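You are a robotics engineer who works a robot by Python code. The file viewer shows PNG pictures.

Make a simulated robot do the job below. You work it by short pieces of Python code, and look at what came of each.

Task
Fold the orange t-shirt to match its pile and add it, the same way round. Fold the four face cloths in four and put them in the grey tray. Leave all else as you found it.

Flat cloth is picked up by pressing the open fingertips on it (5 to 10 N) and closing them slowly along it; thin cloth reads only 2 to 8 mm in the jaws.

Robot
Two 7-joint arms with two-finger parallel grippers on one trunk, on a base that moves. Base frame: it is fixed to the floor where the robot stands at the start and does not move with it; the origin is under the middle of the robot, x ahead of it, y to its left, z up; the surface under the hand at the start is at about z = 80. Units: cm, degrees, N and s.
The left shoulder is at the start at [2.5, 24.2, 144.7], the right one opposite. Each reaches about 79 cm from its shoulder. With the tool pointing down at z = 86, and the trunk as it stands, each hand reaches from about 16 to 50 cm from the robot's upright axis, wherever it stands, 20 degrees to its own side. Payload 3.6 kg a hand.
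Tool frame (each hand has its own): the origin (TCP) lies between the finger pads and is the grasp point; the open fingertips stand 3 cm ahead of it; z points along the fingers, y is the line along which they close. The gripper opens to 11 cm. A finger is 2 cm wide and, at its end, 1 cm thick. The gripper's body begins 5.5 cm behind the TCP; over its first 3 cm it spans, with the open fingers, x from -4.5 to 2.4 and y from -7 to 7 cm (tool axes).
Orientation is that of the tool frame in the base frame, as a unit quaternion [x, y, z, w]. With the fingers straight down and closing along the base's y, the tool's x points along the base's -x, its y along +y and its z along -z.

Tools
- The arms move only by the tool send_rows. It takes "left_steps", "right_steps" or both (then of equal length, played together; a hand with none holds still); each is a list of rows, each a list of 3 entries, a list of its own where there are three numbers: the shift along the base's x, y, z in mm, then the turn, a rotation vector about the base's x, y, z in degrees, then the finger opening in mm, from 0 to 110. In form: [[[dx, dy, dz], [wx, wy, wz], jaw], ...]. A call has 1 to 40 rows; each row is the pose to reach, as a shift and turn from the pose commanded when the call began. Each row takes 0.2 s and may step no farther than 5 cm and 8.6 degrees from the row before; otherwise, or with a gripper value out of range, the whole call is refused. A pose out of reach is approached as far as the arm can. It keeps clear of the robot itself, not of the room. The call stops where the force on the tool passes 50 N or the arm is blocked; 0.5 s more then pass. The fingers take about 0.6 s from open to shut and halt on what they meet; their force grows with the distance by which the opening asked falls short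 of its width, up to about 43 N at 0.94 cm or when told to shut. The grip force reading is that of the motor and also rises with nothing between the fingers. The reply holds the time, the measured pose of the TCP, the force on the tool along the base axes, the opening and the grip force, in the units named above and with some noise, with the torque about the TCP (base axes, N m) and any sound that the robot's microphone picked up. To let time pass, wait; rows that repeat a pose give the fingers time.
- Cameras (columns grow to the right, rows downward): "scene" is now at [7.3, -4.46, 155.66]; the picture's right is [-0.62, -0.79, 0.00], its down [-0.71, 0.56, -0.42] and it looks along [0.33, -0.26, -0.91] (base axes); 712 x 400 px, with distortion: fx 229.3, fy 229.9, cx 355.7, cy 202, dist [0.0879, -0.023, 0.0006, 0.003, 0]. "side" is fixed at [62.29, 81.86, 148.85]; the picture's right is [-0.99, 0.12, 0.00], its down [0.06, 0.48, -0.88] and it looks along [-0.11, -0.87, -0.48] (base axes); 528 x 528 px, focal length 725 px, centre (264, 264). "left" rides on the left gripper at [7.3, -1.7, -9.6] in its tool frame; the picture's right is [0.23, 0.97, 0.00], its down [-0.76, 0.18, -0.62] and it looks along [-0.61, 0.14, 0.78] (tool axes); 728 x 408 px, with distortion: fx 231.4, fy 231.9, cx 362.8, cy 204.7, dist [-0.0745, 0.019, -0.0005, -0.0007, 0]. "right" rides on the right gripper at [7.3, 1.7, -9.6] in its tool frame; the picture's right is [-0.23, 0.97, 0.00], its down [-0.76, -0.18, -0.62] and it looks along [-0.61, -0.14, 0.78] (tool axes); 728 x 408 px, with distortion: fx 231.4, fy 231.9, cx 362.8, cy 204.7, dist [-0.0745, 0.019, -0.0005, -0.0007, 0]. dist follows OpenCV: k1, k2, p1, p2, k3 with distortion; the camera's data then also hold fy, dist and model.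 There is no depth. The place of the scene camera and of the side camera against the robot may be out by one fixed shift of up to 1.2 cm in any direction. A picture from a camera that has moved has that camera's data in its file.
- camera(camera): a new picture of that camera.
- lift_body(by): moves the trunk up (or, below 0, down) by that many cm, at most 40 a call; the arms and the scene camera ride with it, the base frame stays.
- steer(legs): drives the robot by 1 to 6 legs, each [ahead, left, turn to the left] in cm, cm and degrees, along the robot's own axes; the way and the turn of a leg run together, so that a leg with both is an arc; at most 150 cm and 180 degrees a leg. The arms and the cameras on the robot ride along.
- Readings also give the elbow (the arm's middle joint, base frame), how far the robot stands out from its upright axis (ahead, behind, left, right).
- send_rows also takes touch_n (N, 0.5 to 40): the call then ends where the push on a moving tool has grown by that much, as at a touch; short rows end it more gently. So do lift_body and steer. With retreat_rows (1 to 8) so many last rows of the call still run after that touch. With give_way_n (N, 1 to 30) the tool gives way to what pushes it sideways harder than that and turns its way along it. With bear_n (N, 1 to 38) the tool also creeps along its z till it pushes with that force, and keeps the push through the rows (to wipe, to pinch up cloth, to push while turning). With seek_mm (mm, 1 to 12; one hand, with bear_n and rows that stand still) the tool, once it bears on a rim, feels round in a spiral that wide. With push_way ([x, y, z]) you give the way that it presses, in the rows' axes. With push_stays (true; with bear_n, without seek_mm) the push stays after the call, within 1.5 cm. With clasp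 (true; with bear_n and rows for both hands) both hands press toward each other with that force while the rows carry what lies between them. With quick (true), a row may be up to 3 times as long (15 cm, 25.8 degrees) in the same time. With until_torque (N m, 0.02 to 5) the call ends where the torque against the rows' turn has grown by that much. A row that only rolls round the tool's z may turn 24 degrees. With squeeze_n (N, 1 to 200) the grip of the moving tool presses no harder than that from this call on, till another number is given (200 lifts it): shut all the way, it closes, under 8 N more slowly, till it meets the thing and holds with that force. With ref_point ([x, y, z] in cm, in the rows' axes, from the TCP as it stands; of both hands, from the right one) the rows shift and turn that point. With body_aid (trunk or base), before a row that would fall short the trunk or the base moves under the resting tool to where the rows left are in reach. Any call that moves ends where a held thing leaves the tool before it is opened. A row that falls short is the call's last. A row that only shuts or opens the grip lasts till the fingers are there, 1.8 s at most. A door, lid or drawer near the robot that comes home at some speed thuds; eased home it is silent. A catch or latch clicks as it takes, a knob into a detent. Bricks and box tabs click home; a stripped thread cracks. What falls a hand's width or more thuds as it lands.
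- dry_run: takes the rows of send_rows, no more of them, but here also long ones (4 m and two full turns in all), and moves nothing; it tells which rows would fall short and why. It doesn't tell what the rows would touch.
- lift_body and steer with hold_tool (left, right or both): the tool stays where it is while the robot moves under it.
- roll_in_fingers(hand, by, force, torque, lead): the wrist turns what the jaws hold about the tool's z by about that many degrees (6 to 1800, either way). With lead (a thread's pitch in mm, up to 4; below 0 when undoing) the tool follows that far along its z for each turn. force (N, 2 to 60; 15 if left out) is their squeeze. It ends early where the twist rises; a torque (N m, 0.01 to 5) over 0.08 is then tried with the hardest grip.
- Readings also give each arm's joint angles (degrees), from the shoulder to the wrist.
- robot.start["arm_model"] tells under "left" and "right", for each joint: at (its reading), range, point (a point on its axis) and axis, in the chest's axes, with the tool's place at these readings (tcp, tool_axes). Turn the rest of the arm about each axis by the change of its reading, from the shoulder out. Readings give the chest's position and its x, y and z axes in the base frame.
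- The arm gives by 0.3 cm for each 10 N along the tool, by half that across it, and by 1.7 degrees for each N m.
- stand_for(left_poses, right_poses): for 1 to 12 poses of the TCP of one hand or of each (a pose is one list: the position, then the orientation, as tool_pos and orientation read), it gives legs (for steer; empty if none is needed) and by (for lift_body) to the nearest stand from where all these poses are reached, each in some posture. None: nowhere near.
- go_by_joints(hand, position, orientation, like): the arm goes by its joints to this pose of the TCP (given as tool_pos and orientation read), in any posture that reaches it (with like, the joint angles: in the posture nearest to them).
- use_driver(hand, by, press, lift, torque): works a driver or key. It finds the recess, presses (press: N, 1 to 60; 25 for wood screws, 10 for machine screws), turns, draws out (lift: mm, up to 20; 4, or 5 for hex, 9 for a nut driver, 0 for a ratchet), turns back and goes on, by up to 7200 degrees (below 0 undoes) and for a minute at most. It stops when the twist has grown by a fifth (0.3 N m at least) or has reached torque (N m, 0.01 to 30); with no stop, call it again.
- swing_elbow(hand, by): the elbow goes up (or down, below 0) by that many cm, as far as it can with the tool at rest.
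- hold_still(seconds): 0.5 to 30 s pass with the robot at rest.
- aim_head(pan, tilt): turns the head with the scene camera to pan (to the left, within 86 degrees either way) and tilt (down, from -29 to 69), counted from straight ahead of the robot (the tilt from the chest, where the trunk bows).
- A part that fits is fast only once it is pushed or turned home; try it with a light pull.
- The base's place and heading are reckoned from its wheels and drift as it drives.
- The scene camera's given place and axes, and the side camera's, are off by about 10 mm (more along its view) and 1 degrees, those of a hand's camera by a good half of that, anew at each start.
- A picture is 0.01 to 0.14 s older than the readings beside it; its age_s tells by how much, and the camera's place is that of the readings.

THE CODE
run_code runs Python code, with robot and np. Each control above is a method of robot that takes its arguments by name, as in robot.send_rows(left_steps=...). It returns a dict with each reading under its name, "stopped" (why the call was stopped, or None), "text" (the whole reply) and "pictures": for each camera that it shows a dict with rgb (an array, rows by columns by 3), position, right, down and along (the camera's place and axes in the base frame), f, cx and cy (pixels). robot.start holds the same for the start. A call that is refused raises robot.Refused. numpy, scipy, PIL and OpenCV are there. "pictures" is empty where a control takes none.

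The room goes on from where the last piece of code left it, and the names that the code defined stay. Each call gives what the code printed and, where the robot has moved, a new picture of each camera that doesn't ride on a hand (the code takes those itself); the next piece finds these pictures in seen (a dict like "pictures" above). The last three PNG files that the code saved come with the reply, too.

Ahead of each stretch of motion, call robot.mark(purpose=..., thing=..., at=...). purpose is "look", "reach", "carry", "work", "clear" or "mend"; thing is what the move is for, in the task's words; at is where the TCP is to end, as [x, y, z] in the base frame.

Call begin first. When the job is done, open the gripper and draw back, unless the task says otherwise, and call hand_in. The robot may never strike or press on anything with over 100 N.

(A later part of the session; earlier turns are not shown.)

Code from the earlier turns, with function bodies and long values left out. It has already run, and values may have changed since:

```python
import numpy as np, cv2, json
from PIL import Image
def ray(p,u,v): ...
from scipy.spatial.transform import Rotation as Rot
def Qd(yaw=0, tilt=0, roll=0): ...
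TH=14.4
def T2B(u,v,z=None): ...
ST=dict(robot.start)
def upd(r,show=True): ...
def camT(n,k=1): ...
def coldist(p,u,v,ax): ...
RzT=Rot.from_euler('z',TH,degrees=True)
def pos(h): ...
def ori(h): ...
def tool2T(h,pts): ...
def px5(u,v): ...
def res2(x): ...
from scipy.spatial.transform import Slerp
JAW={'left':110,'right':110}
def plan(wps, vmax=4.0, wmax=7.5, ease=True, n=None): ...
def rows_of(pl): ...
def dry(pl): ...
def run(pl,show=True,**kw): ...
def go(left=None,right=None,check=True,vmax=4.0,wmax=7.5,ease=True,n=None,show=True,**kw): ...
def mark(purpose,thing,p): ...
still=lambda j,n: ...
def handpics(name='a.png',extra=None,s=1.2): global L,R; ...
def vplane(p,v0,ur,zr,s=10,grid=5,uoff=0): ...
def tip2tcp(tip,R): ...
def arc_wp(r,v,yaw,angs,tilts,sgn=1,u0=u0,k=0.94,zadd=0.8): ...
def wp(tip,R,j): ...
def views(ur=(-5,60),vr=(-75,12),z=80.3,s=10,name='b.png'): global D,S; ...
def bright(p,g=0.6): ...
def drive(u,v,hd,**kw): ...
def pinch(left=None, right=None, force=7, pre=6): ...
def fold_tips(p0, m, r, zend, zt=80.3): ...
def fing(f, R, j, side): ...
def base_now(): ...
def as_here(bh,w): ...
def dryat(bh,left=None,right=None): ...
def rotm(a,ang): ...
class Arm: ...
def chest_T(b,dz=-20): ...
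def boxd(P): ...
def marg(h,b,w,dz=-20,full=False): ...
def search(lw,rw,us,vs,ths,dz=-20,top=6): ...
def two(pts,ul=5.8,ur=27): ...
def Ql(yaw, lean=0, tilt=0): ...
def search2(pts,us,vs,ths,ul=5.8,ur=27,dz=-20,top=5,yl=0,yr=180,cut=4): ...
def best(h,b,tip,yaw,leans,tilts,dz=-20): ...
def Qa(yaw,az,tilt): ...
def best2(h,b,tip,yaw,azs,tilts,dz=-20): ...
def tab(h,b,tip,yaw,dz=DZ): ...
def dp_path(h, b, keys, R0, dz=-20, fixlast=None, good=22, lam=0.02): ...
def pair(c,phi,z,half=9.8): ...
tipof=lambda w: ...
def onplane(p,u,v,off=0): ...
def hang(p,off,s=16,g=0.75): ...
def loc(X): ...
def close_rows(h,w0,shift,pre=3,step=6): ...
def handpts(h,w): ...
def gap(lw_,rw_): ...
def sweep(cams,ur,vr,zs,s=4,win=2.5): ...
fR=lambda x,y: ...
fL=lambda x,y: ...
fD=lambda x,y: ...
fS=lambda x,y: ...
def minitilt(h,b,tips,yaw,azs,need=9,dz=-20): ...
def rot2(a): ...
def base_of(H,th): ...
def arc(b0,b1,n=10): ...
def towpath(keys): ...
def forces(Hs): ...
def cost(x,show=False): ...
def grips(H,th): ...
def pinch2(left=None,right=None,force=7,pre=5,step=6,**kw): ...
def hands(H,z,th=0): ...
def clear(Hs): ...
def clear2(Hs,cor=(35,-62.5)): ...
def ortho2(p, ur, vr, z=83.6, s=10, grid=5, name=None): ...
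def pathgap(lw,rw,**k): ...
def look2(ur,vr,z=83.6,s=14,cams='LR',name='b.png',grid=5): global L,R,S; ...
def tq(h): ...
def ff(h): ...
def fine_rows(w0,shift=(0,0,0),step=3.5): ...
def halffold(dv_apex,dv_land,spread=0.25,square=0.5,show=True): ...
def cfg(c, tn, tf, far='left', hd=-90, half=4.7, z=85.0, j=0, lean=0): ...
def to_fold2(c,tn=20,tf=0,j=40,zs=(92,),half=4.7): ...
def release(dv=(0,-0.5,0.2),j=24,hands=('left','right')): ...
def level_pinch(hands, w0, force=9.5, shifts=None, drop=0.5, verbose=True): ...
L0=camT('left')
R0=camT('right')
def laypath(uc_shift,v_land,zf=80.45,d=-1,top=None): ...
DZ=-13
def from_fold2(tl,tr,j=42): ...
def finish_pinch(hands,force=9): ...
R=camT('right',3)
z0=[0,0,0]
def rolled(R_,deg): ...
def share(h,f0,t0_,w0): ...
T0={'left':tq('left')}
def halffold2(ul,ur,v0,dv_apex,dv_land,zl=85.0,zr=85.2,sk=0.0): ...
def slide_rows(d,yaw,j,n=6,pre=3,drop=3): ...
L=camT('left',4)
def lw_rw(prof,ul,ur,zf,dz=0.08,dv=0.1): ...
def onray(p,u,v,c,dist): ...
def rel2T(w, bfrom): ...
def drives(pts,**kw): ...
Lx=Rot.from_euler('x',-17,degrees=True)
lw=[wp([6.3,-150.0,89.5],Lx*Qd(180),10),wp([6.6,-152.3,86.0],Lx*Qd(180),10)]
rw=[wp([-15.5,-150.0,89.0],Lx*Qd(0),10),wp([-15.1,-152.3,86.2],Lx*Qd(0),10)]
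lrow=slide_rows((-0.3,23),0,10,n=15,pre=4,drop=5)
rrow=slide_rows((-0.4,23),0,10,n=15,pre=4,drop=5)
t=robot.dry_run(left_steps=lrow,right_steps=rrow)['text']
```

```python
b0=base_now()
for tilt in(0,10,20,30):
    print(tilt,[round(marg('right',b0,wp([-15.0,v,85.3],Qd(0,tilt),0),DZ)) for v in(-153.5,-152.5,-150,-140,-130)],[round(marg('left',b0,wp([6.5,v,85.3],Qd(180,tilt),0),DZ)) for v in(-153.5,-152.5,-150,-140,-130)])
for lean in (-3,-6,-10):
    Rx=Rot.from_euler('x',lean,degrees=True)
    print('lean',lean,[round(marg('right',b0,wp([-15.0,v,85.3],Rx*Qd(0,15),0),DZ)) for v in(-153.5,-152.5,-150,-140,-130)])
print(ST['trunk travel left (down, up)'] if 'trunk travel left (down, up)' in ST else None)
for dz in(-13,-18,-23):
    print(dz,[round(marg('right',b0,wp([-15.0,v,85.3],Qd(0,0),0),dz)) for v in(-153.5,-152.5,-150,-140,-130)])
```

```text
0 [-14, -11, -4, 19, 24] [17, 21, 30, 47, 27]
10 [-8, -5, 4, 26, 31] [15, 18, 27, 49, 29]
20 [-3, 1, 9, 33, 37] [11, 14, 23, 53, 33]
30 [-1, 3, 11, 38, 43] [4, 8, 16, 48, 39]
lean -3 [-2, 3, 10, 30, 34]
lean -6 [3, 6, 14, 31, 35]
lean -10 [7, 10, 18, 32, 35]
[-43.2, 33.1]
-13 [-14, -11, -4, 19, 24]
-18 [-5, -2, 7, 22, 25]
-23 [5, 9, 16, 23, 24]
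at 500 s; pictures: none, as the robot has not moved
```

```python
Rr=Rot.from_euler('x',-6,degrees=True)*Qd(0,12); Rl=Qd(180)
lw=[(pos('left')+[0,-3,2.0],ori('left'),10),wp([6.5,-148.5,87.6],Rl,10),wp([6.6,-152.0,85.5],Rl,10)]
rw=[(pos('right')+[0,-3,2.0],ori('right'),10),wp([-14.7,-148.5,87.8],Rr,10),wp([-14.6,-152.1,86.0],Rr,10)]
mark('mend','teal face cloth',lw[-1][0])
r=go(left=lw,right=rw,show=False)
F0={h:ff(h) for h in('left','right')}; print(pos('left'),pos('right'))
rows=[[[0,0,-3],z0,10.0]]+[[[0,0,-5],z0,10.0]]*5
r=upd(robot.send_rows(left_steps=rows,right_steps=rows,bear_n=6,push_way=[0,0,-1],push_stays=True),False)
print(pos('left'),pos('right'),ff('left')-F0['left'],ff('right')-F0['right'])
look2((-22,12),(-178,-142),z=85,s=16,cams='LR')
handpics()
```

```text
[   6.58058095 -151.75823838   88.31      ] [ -15.20887321 -151.69751371   88.78      ]
[   6.59052855 -151.71949506   87.74      ] [ -15.22052241 -151.62225219   88.3       ] [0.56151619 0.57853226 2.9       ] [-2.34161566  1.73690417  7.        ]
at 504 s; pictures: scene, side, b.png, a.png
```

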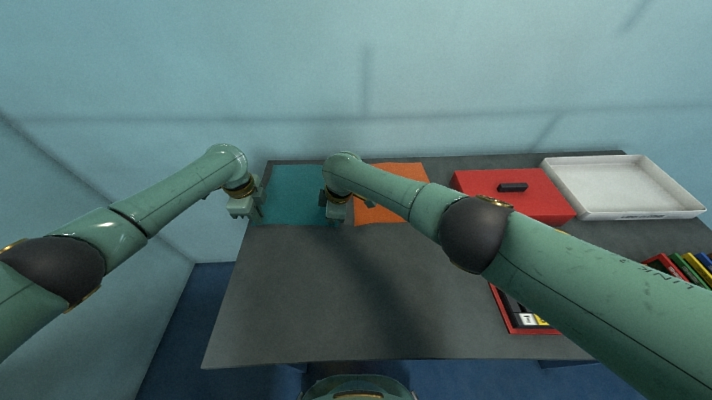

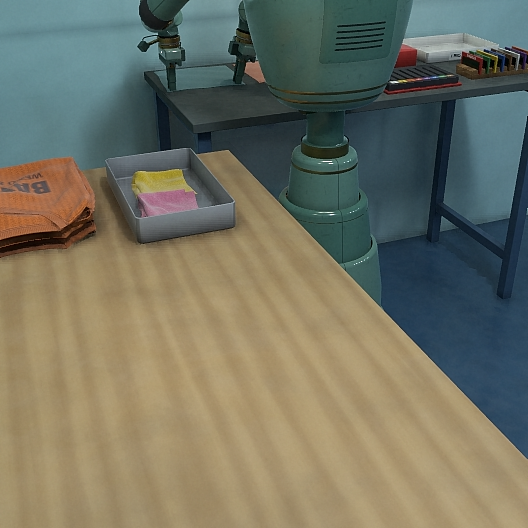

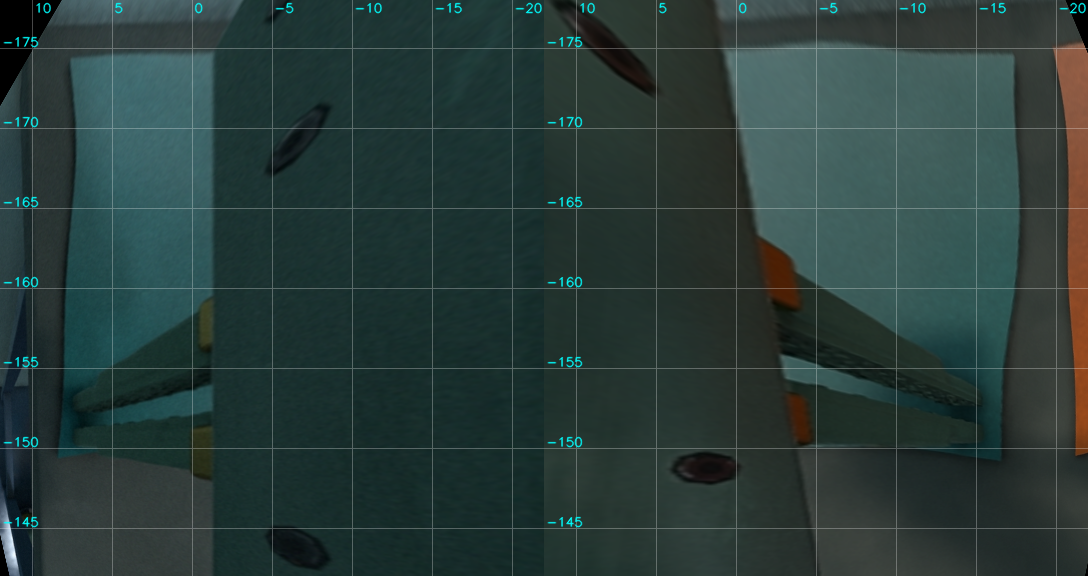

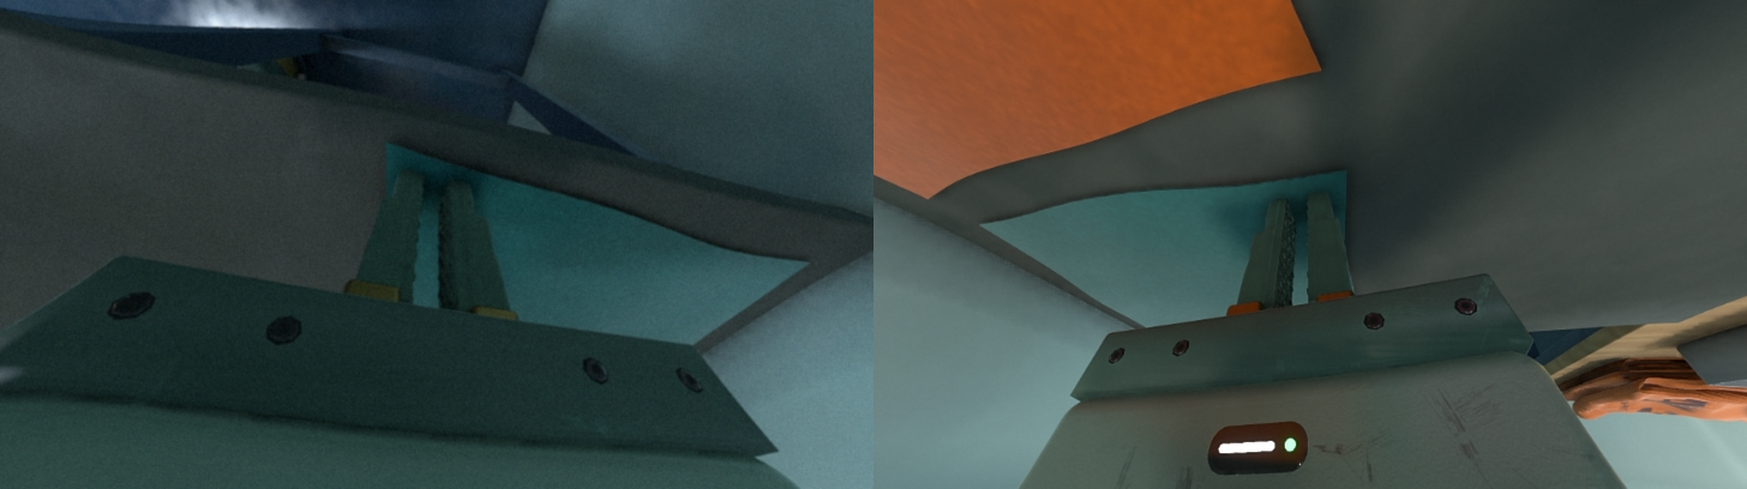

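```python
mark('work','teal face cloth',[6.3,-128.7,88])
rows=slide_rows((0,3),0,10,n=5,pre=2,drop=0)
r=upd(robot.send_rows(left_steps=rows,right_steps=rows,bear_n=6,push_way=[0,0,-1],push_stays=True),False)
print(pos('left'),pos('right'),ff('left')-F0['left'],ff('right')-F0['right'])
look2((-22,12),(-178,-142),z=85,s=16,cams='LR')
```

```text
[   6.57455896 -148.88652048   87.75      ] [ -15.21568049 -148.94948648   88.28      ] [ 0.7015698  -4.10338882  7.3       ] [-0.58114706 -7.49081225  7.5       ]
at 505 s; pictures: scene, side, b.png
```

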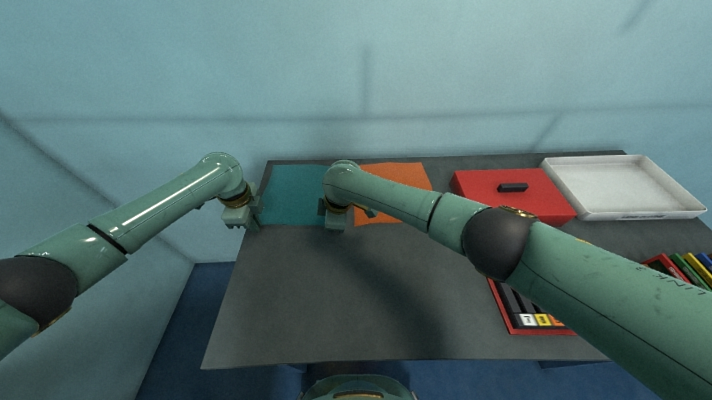

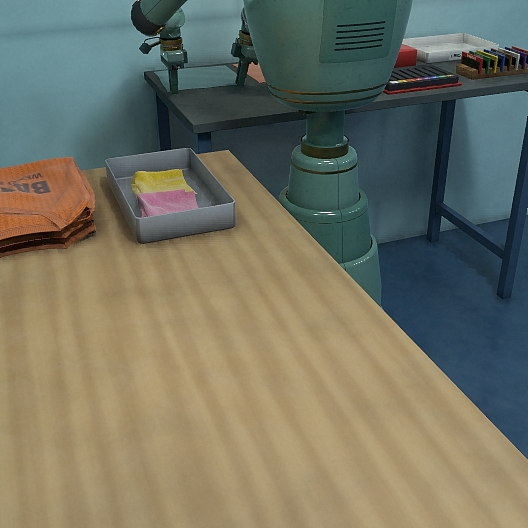

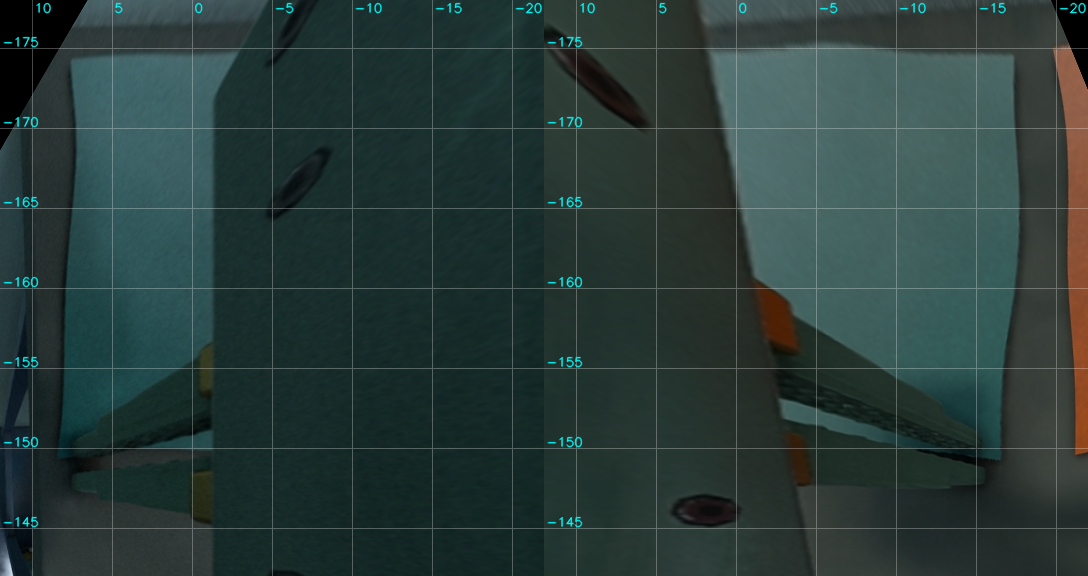

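```python
D=camT('side',3); b0=base_now(); ax=np.array([b0[0],b0[1],0])
n=(ax-D['position']); n[2]=0; n/=np.linalg.norm(n); t_=np.array([-n[1],n[0],0])
def onplane(u,v):
    w=ray(D,u,v); s_=((ax-D['position'])@n)/(w@n); X=D['position']+w*s_; return round(float((X-ax)@t_),1),round(float(X[2]),1)
im=D['rgb'][0:330,220:440]; Image.fromarray(im).resize((880,1320),Image.BICUBIC).save('c.png')
for px in[(243,0),(412,0),(255,60),(398,60),(268,92),(384,92),(306,115),(343,115),(303,150),(347,150),(291,165),(357,165),(279,200),(368,200),(381,270)]: print(px,onplane(*px))
print([k for k in robot.start.keys()])
```

```text
(243, 0) (20.5, 117.7)
(412, 0) (-19.6, 118.0)
(255, 60) (17.8, 103.5)
(398, 60) (-17.5, 104.0)
(268, 92) (14.6, 95.5)
(384, 92) (-14.6, 95.9)
(306, 115) (4.8, 89.6)
(343, 115) (-4.7, 89.8)
(303, 150) (5.4, 80.1)
(347, 150) (-6.2, 80.4)
(291, 165) (8.5, 75.8)
(357, 165) (-9.0, 76.2)
(279, 200) (11.7, 65.4)
(368, 200) (-12.5, 66.2)
(381, 270) (-17.6, 44.4)
['stopped', 'text', 'time_s', 'left_tool_pos', 'left_orientation', 'left_wrist_force', 'left_wrist_torque', 'left_grip_width', 'left_grip_force', 'left_joint angles', 'left_elbow', 'right_tool_pos', 'right_orientation', 'right_wrist_force', 'right_wrist_torque', 'right_grip_width', 'right_grip_force', 'right_joint angles', 'right_elbow', 'trunk travel left (down, up)', 'robot x, y, heading', 'stands out', 'chest position', 'chest axes', 'head pan, tilt', 'pictures', 'arm_model']
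at 505 s; pictures: c.png
```

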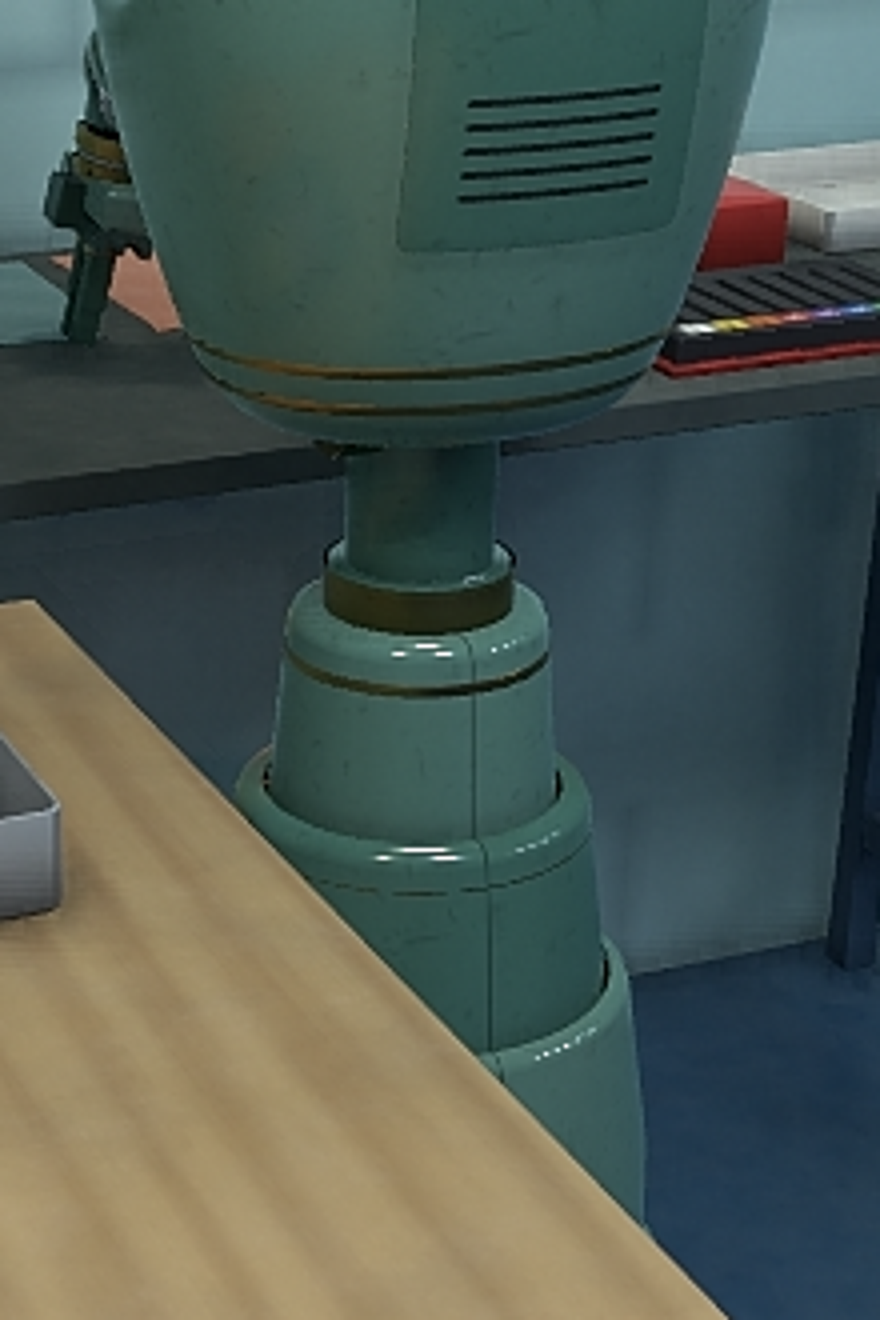

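```python
for b in((-22.1,-99.1,-89),(-22.1,-99.6,-84),(-22.1,-99.6,-80),(-22.1,-99.6,-76)):
    o=[round(marg('left',b,wp([6.6,-152.7,85],Qd(180),0),DZ))]+[round(marg('right',b,wp([-15.0,-152.7,85.2],Qd(0,t),0),DZ)) for t in(0,10,20)]
    o2=[]
    for uc in(-4.2,-20):
        o2.append([(round(marg('left',b,wp([uc+10.8,v,85+h],Qd(180),0),DZ)),round(marg('right',b,wp([uc-10.8,v,85+h],Qd(0,10),0),DZ))) for v,h in((-140,23),(-130,23),(-143,10),(-133,1))])
    o3=[]
    for uc in(-14,-20,-26):
        l,r_=cfg((uc,-137),24,-4,z=85,half=5); l2,r2=cfg((uc,-137),24,-4,z=100,half=5)
        o3.append([round(marg(h,b,w,DZ)) for h,w in(('left',l),('right',r_),('left',l2),('right',r2))])
    print(b,o,o2,o3)
```

```text
(-22.1, -99.1, -89) [19, -11, -5, 1] [[(29, 31), (7, 31), (43, 28), (32, 31)], [(33, 31), (11, 9), (47, 45), (36, 35)]] [[41, 23, 46, 16], [31, 27, 36, 14], [20, 27, 25, 12]]
(-22.1, -99.6, -84) [13, -2, 5, 10] [[(33, 38), (10, 26), (47, 36), (35, 36)], [(37, 25), (14, 4), (47, 39), (39, 30)]] [[35, 27, 40, 11], [24, 26, 30, 7], [13, 23, 19, 8]]
(-22.1, -99.6, -80) [7, 5, 11, 16] [[(37, 40), (14, 22), (52, 41), (39, 40)], [(41, 21), (18, 0), (41, 35), (42, 26)]] [[29, 29, 34, 7], [19, 25, 24, 2], [6, 21, 13, 3]]
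(-22.1, -99.6, -76) [0, 11, 17, 22] [[(41, 35), (18, 19), (51, 46), (42, 42)], [(40, 17), (22, -7), (36, 31), (43, 24)]] [[23, 27, 29, 4], [13, 24, 19, -2], [-1, 19, 7, -1]]
at 505 s; pictures: none, as the robot has not moved
```

```python
mark('reach','teal face cloth',[6.5,-152.9,88])
r=go(left=[(pos('left')+[0,0,0.9],ori('left'),10),wp([6.5,-150.6,87.2],Qd(180),40)],right=[(pos('right')+[0,0,0.9],ori('right'),10),wp([-14.7,-150.3,87.4],Qd(0,14),40)],show=False)
r=drives([(-22.1,-99.6,-83)],hold_tool='both')
Rl=rolled(Qd(180),-0.3); Rr=Qd(0,14)
r=go(left=[wp([6.5,-152.9,85.6],Rl,40)],right=[wp([-14.7,-152.8,86.0],Rr,40)])
look2((-22,12),(-162,-144),z=85,s=24,cams='LR')
handpics()
```

```text
[[ 0.5 -0.   6.4]]
t 508.2 stopped None
  left T [   6.56 -150.46   90.05] F [-0.3, 0.8, 1.2] w 4.0 g 0.0 elb [  14.7 -123.2  114. ] q [53.6, 21.7, -56.3, 59.0, 82.3, -101.4, -37.1]
  right T [ -15.34 -149.93   90.03] F [-0.6, 0.2, 0.1] w 4.05 g 0.0 elb [ -41.9 -132.1  114.2] q [57.3, 4.6, -70.7, 56.5, 85.2, -84.2, -12.5]
  base [26.44, -96.29, -68.5] [-22.  -99.8] chest [27.26, -97.77, 131.85] [0.3651, -0.9293, -0.0556] out [60.0, 30.0, 41.0, 32.0]
t 509.3 stopped None
  left T [   6.42 -152.92   88.59] F [-0.1, 0.7, 1.3] w 4.0 g 0.0 elb [  11.4 -125.4  114.9] q [57.1, 14.9, -56.2, 43.5, 78.9, -94.9, -46.4]
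  right T [ -15.52 -152.75   88.85] F [-0.3, 0.2, -0.2] w 4.05 g 0.1 elb [ -39.  -132.3  115.2] q [59.2, -0.9, -68.6, 41.5, 85.2, -80.1, -23.4]
  base [26.43, -96.28, -68.6] [-22.  -99.8] chest [27.24, -97.81, 131.84] [0.3648, -0.9294, -0.0559] out [63.0, 30.0, 37.0, 30.0]
   {"left joints allow a turn about the tool's z of": [120.0, -220.0], "right joints allow a turn about the tool's z of": [190.0, -150.0]}
at 509 s; pictures: scene, side, b.png, a.png
```

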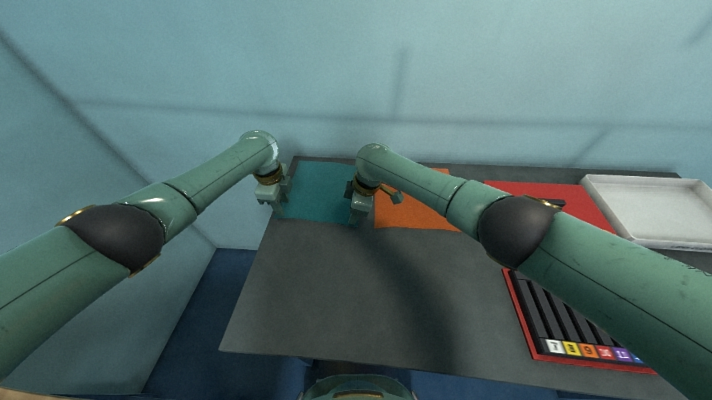

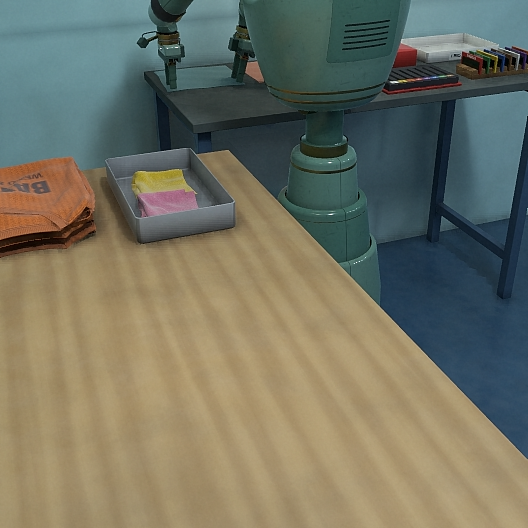

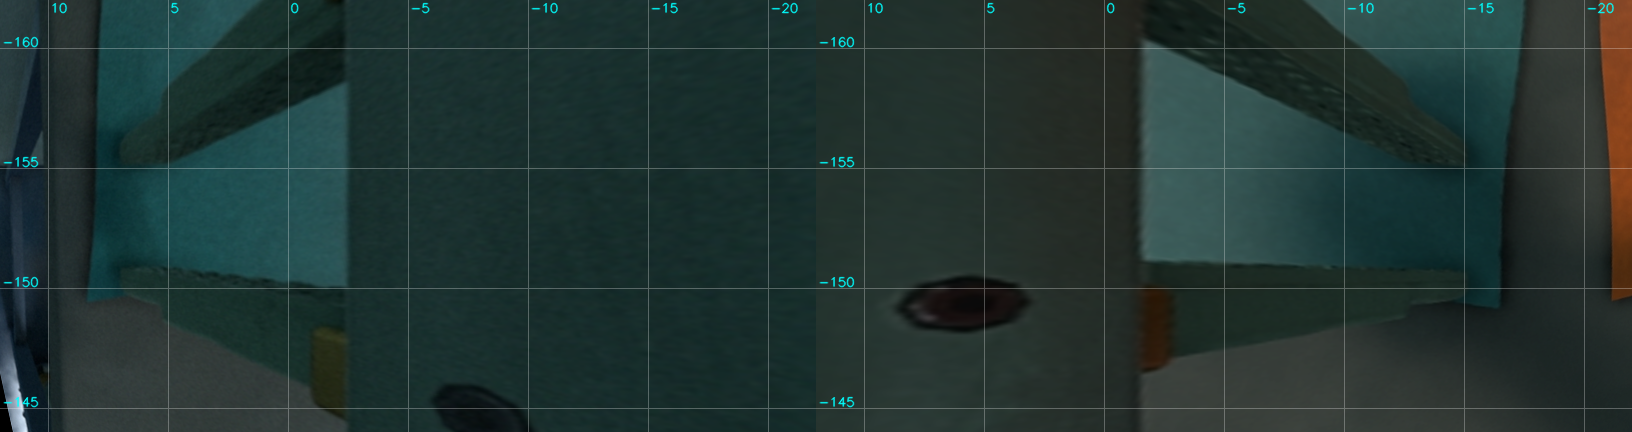

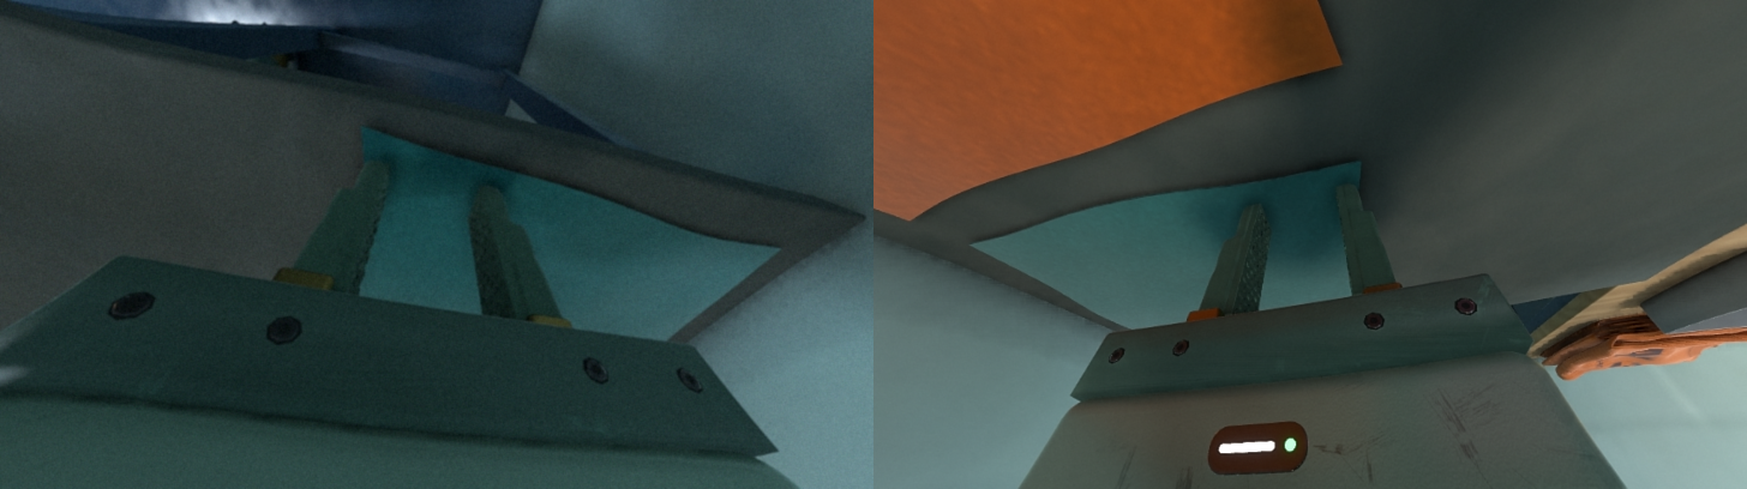

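```python
def press(hands,w0,force=9,drop=0.6,n=6):
    global F0,T0
    F0={h:ff(h) for h in hands}; T0={h:tq(h) for h in hands}
    dr=drop if isinstance(drop,dict) else {h:drop for h in hands}
    r=upd(robot.send_rows(**{h+'_steps':[[[0,0,-dr[h]*6],z0,float(w0)]]+[[[0,0,-dr[h]*10],z0,float(w0)]]*(n-1) for h in hands},push_stays=True,bear_n=force,push_way=[0,0,-1]),False)
    sh={h:share(h,F0[h],T0[h],w0) for h in hands}; print({h:(round(sh[h][0],1),round(sh[h][1],2),round(pos(h)[2],2)) for h in hands}); return sh
def closeon(hands,w0,sh,force=9.5,shifts=None,pre=2):
    rows={}
    for h in hands:
        off=sh[h][1]; c=float(np.clip(off,-1,1)*0.4) if abs(off)>0.4 else 0.0
        y=ori(h).apply([0,1,0]); ax=np.cross(y,[0,0,1.]); ax/=np.linalg.norm(ax); w=[float(a) for a in RzT.apply(ax*c)]
        rows[h+'_steps']=[[[0,0,0],w,float(w0)]]*pre+[[a,w,j] for a,_,j in fine_rows(w0,(0,0,0) if not shifts else shifts[h])]
    r=upd(robot.send_rows(**rows,bear_n=force,push_way=[0,0,-1]),False)
    for h in hands: JAW[h]=0 if not r.get('stopped') else ST[h+'_grip_width']*10
    print('stopped',r.get('stopped'),[(h,ST[h+'_grip_width'],ST[h+'_grip_force']) for h in hands],'t',ST['time_s']); return r
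def zoomLR(name='a.png'): Image.fromarray(np.hstack([L['rgb'][80:280,240:480],R['rgb'][80:280,240:480]])).resize((1680,700),Image.LANCZOS).save(name)
H2=('left','right')
mark('work','teal face cloth',[6.5,-153.9,87.8])
sh=press(H2,40,9,{'left':0.85,'right':0.65})
if min(s_[0] for s_ in sh.values())>4:
    r=closeon(H2,40,sh,shifts={'left':(0,-1.0,0),'right':(0,-1.0,0)})
print(pos('left'),pos('right'))
look2((-22,12),(-178,-144),z=85,s=16,cams='LR'); zoomLR()
```

```text
{'left': (np.float64(8.0), np.float64(-0.92), np.float64(87.75)), 'right': (np.float64(7.6), np.float64(0.08), np.float64(88.21))}
stopped None [('left', 0.0, 33.6), ('right', 0.0, 31.2)] t 513.7
[   6.41998015 -153.75090177   87.73      ] [ -15.56567754 -153.65012495   88.23      ]
at 514 s; pictures: scene, side, b.png, a.png
```

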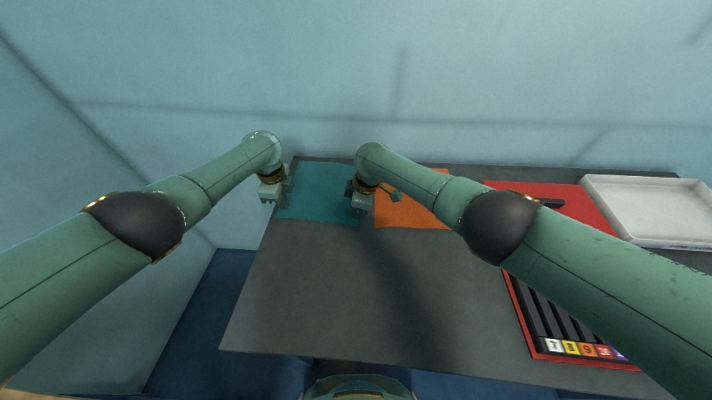

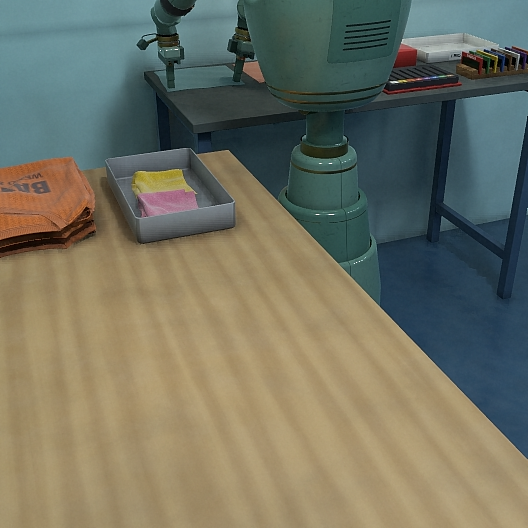

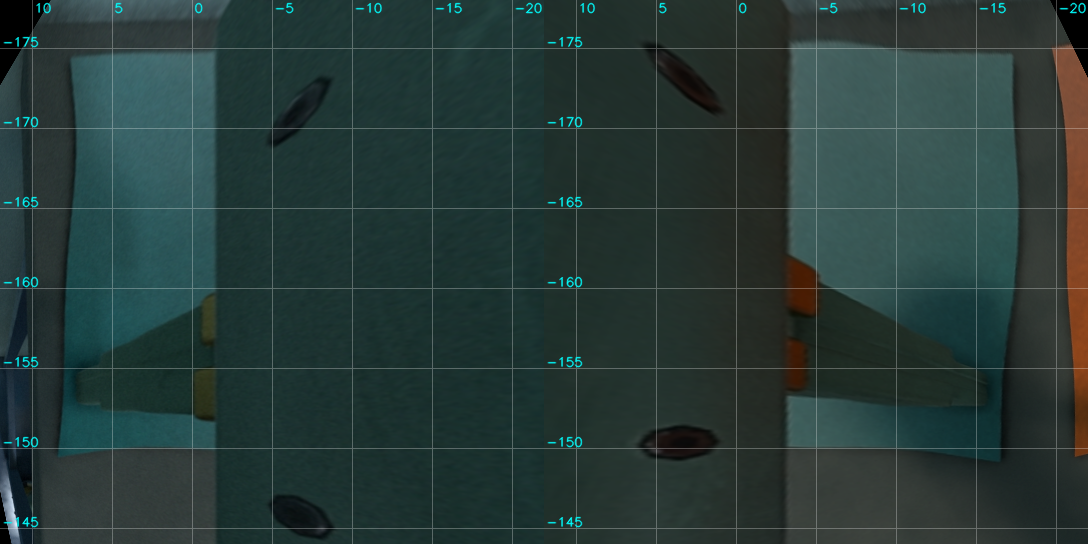

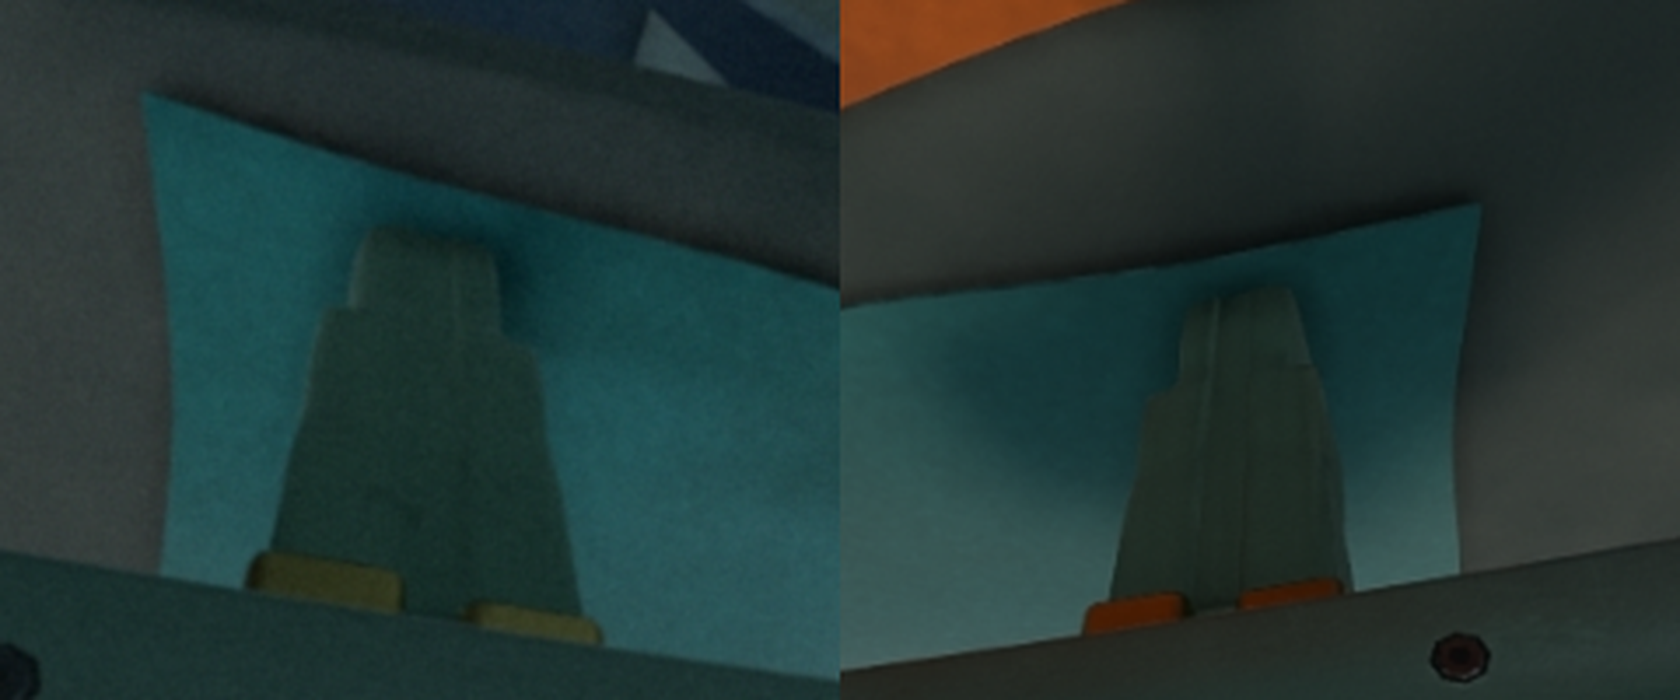

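```python
L=camT('left',6);R=camT('right',6);S=camT('scene',4)
def br(im,g=2.2): return np.clip(im.astype(float)*g,0,255).astype(np.uint8)
Image.fromarray(np.vstack([br(L['rgb']),br(R['rgb'],1.8)])).resize((1456,1632),Image.LANCZOS).save('a.png')
pics=[k for k,v in globals().items() if isinstance(v,dict) and 'rgb' in v]
print(pics)
print([(k,np.round(globals()[k]['position'],0)) for k in pics])
print(ff('left'),ff('right'))
```

```text
['L0', 'R0', 'S0', 'D0', 'S1', 'D1', 'R1', 'L1', 'S0T', 'raw', 'R', 'S', 'D', 'L', 'Lb', 'Rb', 'S0b', 'D0T', 'Dprev']
[('L0', array([  -5., -152.,   97.])), ('R0', array([  -4., -123.,   95.])), ('S0', array([  7.,  -4., 156.])), ('D0', array([ 57.,  64., 148.])), ('S1', array([-12., -31., 157.])), ('D1', array([ 57.,  64., 149.])), ('R1', array([  6., -57., 115.])), ('L1', array([  9., -19., 113.])), ('S0T', array([-17.,  -7., 154.])), ('raw', array([ 43., -48., 114.])), ('R', array([ -25., -151.,   96.])), ('S', array([ -20., -113.,  143.])), ('D', array([ 57.,  64., 148.])), ('L', array([  12., -153.,   96.])), ('Lb', array([ 36., -44.,  94.])), ('Rb', array([  7., -48.,  94.])), ('S0b', array([-17.,  -7., 154.])), ('D0T', array([ 57.,  64., 148.])), ('Dprev', array([ 57.,  64., 148.]))]
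[3.92503757e-03 4.43846647e+00 8.40000000e+00] [-4.76176616  6.38479311  8.7       ]
at 514 s; pictures: a.png
```

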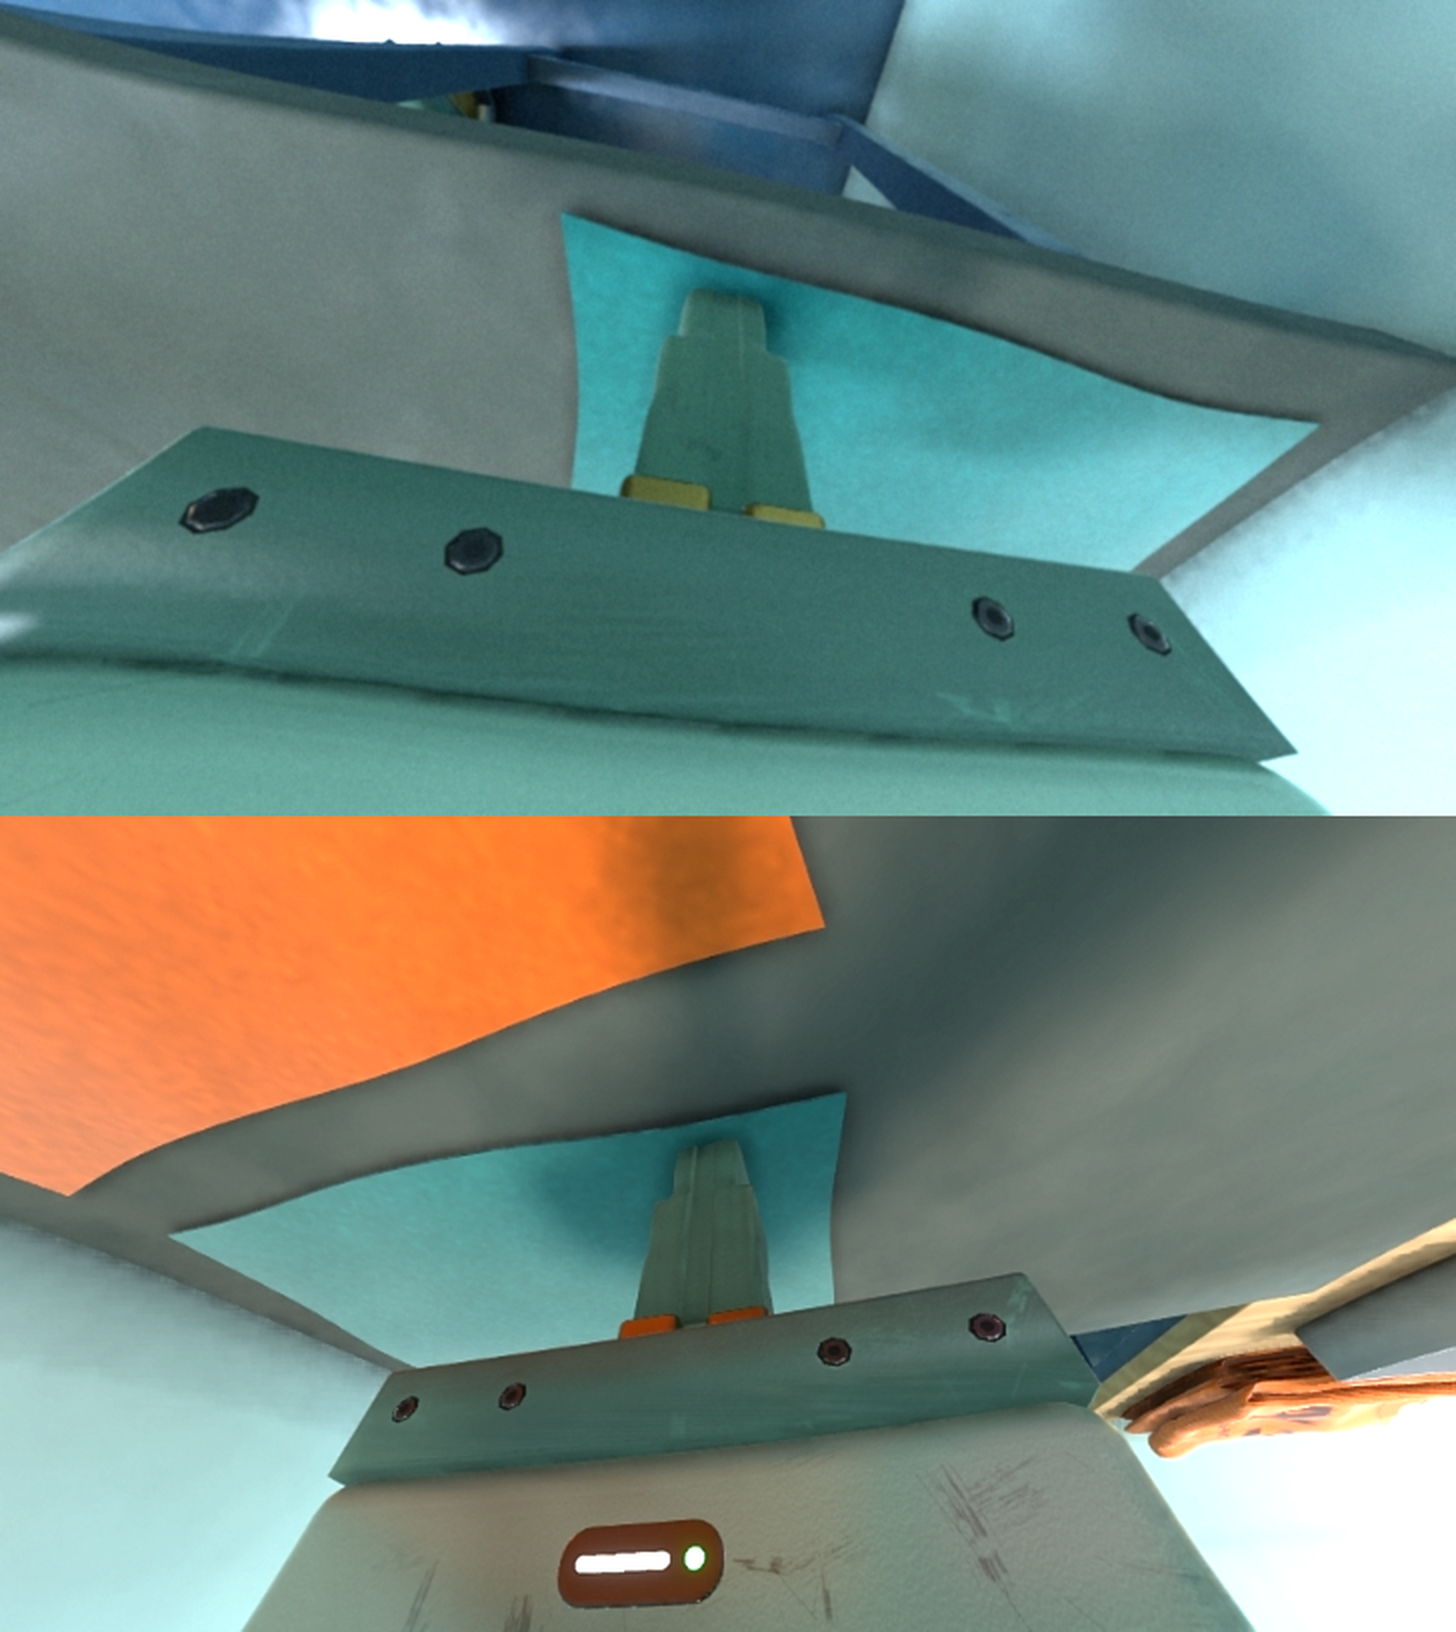

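```python
Image.fromarray(np.vstack([br(L0['rgb'],1.7),br(R0['rgb'],1.6)])).resize((1456,1632),Image.LANCZOS).save('a.png')
```

```text
at 514 s; pictures: a.png
```

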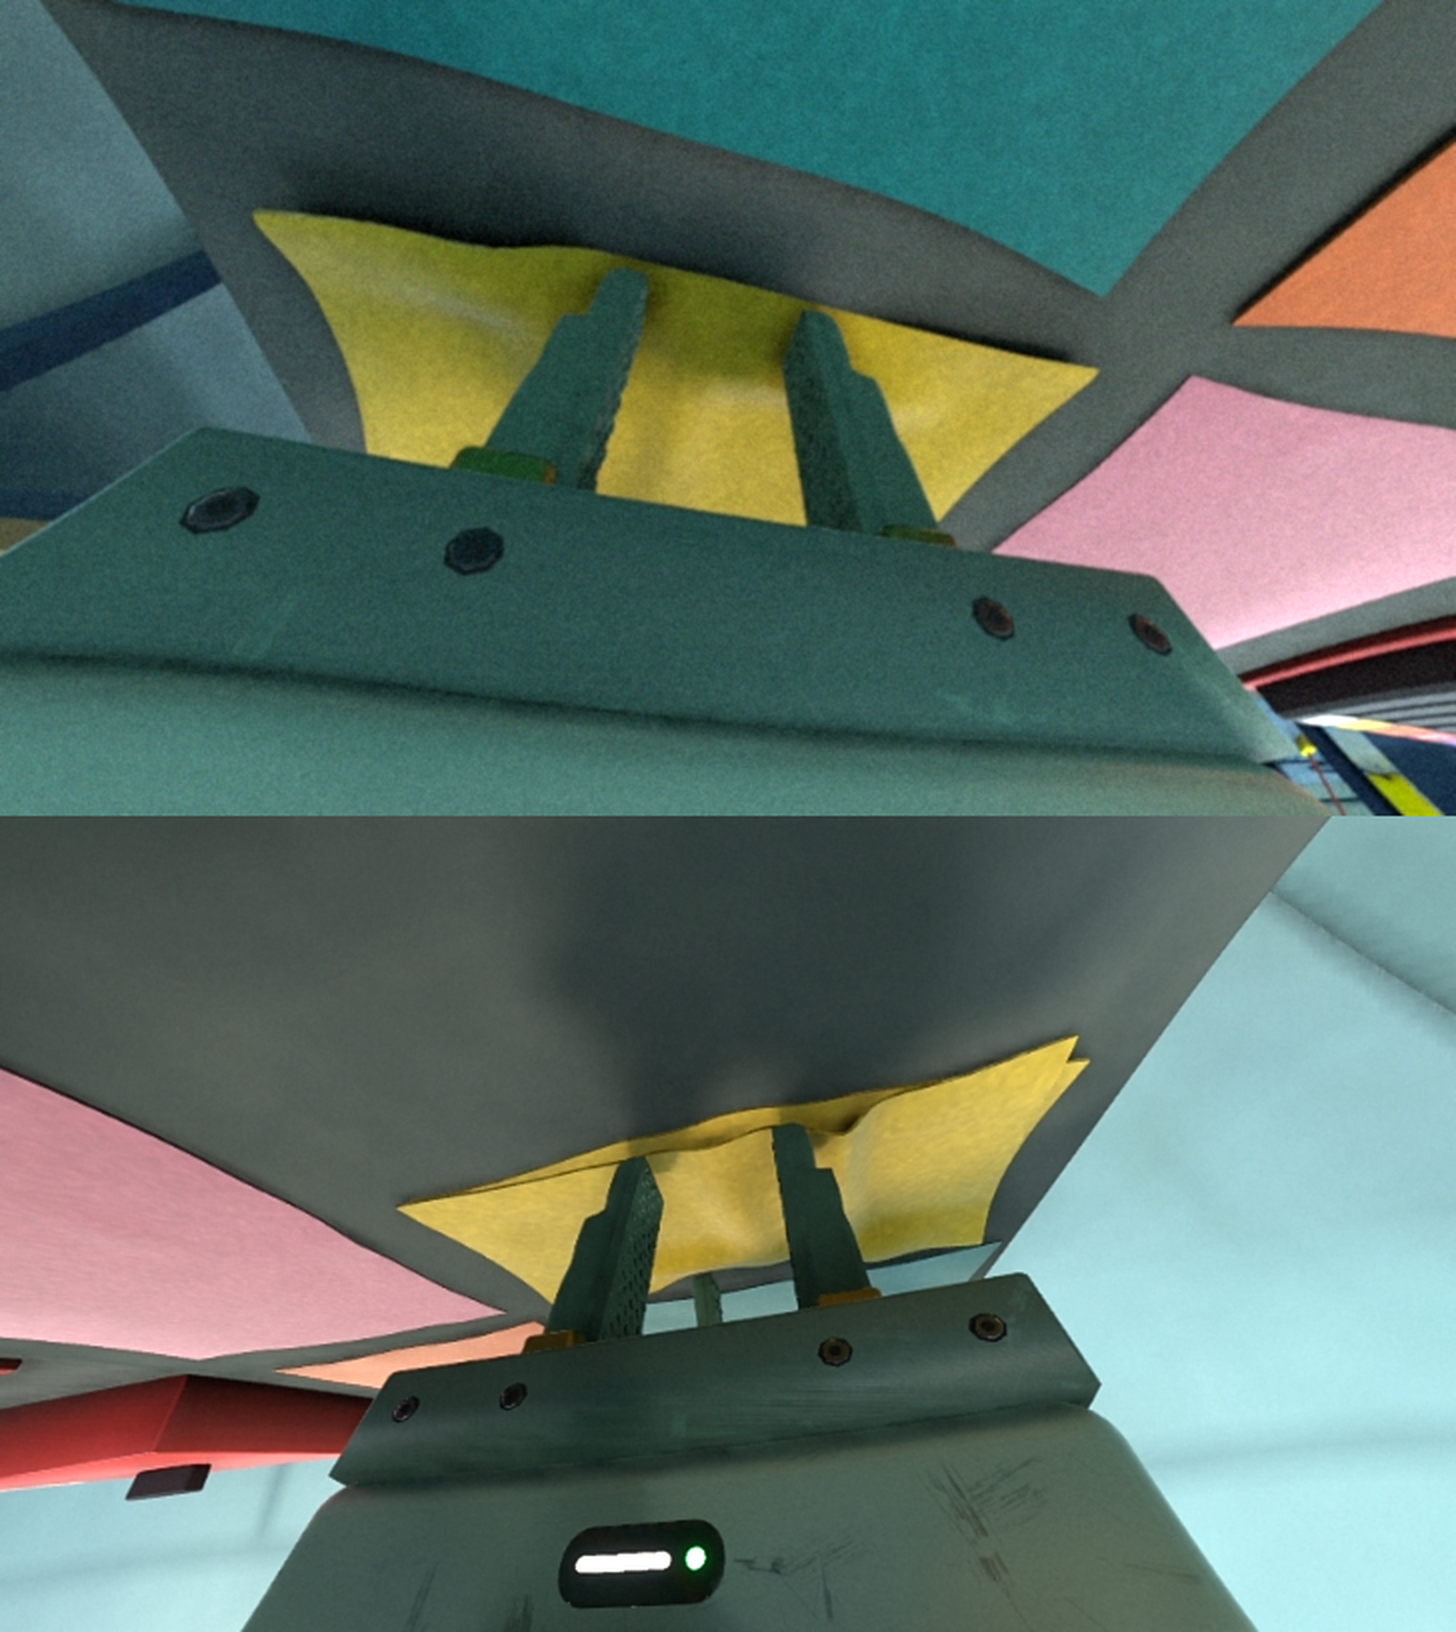

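```python
La,Ra=L,R
r=upd(robot.hold_still(seconds=4))
print(r['text'][-600:])
L=camT('left',6);R=camT('right',6)
dl=np.abs(L['rgb'].astype(float)-La['rgb']).sum(2); dr=np.abs(R['rgb'].astype(float)-Ra['rgb']).sum(2)
print(dl.max(),dr.max(),np.percentile(dl,99.9),np.percentile(dr,99.9))
Image.fromarray(np.vstack([np.hstack([br(L['rgb']),br(R['rgb'],1.8)]),np.repeat(np.clip(np.hstack([dl,dr])*5,0,255).astype(np.uint8)[...,None],3,2)])).save('a.png')
```

```text
t 517.7 stopped None
  left T [   6.42 -153.75   87.73] F [-1.1, 4.3, 8.5] w 0.0 g 33.2 elb [   8.8 -126.9  116. ] q [59.9, 9.8, -56.0, 31.1, 77.2, -90.1, -54.1]
  right T [ -15.56 -153.65   88.23] F [-6.2, 4.9, 8.7] w 0.0 g 31.2 elb [ -36.3 -132.   116.2] q [60.7, -5.8, -67.2, 30.2, 85.2, -77.7, -30.2]
  base [26.43, -96.28, -68.6] [-22.  -99.8] chest [27.09, -97.57, 131.86] [0.3648, -0.9295, -0.0536] out [64.0, 30.0, 34.0, 30.0]
   {'left_mean force': [-1.16, 4.4, 8.35], 'right_mean force': [-6.23, 4.86, 8.69]}
23]
right_orientation: [-0.125, 0.985, 0.017, 0.117]
right_wrist_force: [-6.2, 4.9, 8.7]
right_mean force: [-6.23, 4.86, 8.69]
right_wrist_torque: [0.14, 0.13, -0.02]
right_grip_width: 0.0
right_grip_force: 31.2
right_joint angles: [60.7, -5.8, -67.2, 30.2, 85.2, -77.7, -30.2]
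right_elbow: [20.6, -131.0, 116.2]
trunk travel left (down, up): [-43.2, 33.1]
robot x, y, heading: [26.43, -96.28, -68.6]
stands out: [64.0, 30.0, 34.0, 30.0]
chest position: [27.09, -97.57, 131.86]
chest axes: [[0.3648, -0.9295, -0.0536], [0.9309, 0.3653, 0.0004], [0.0192, -0.0501, 0.9986]]
head pan, tilt: [-0.1, 52.1]
20.0 82.0 13.0 29.0
at 518 s; pictures: scene, side, a.png
```

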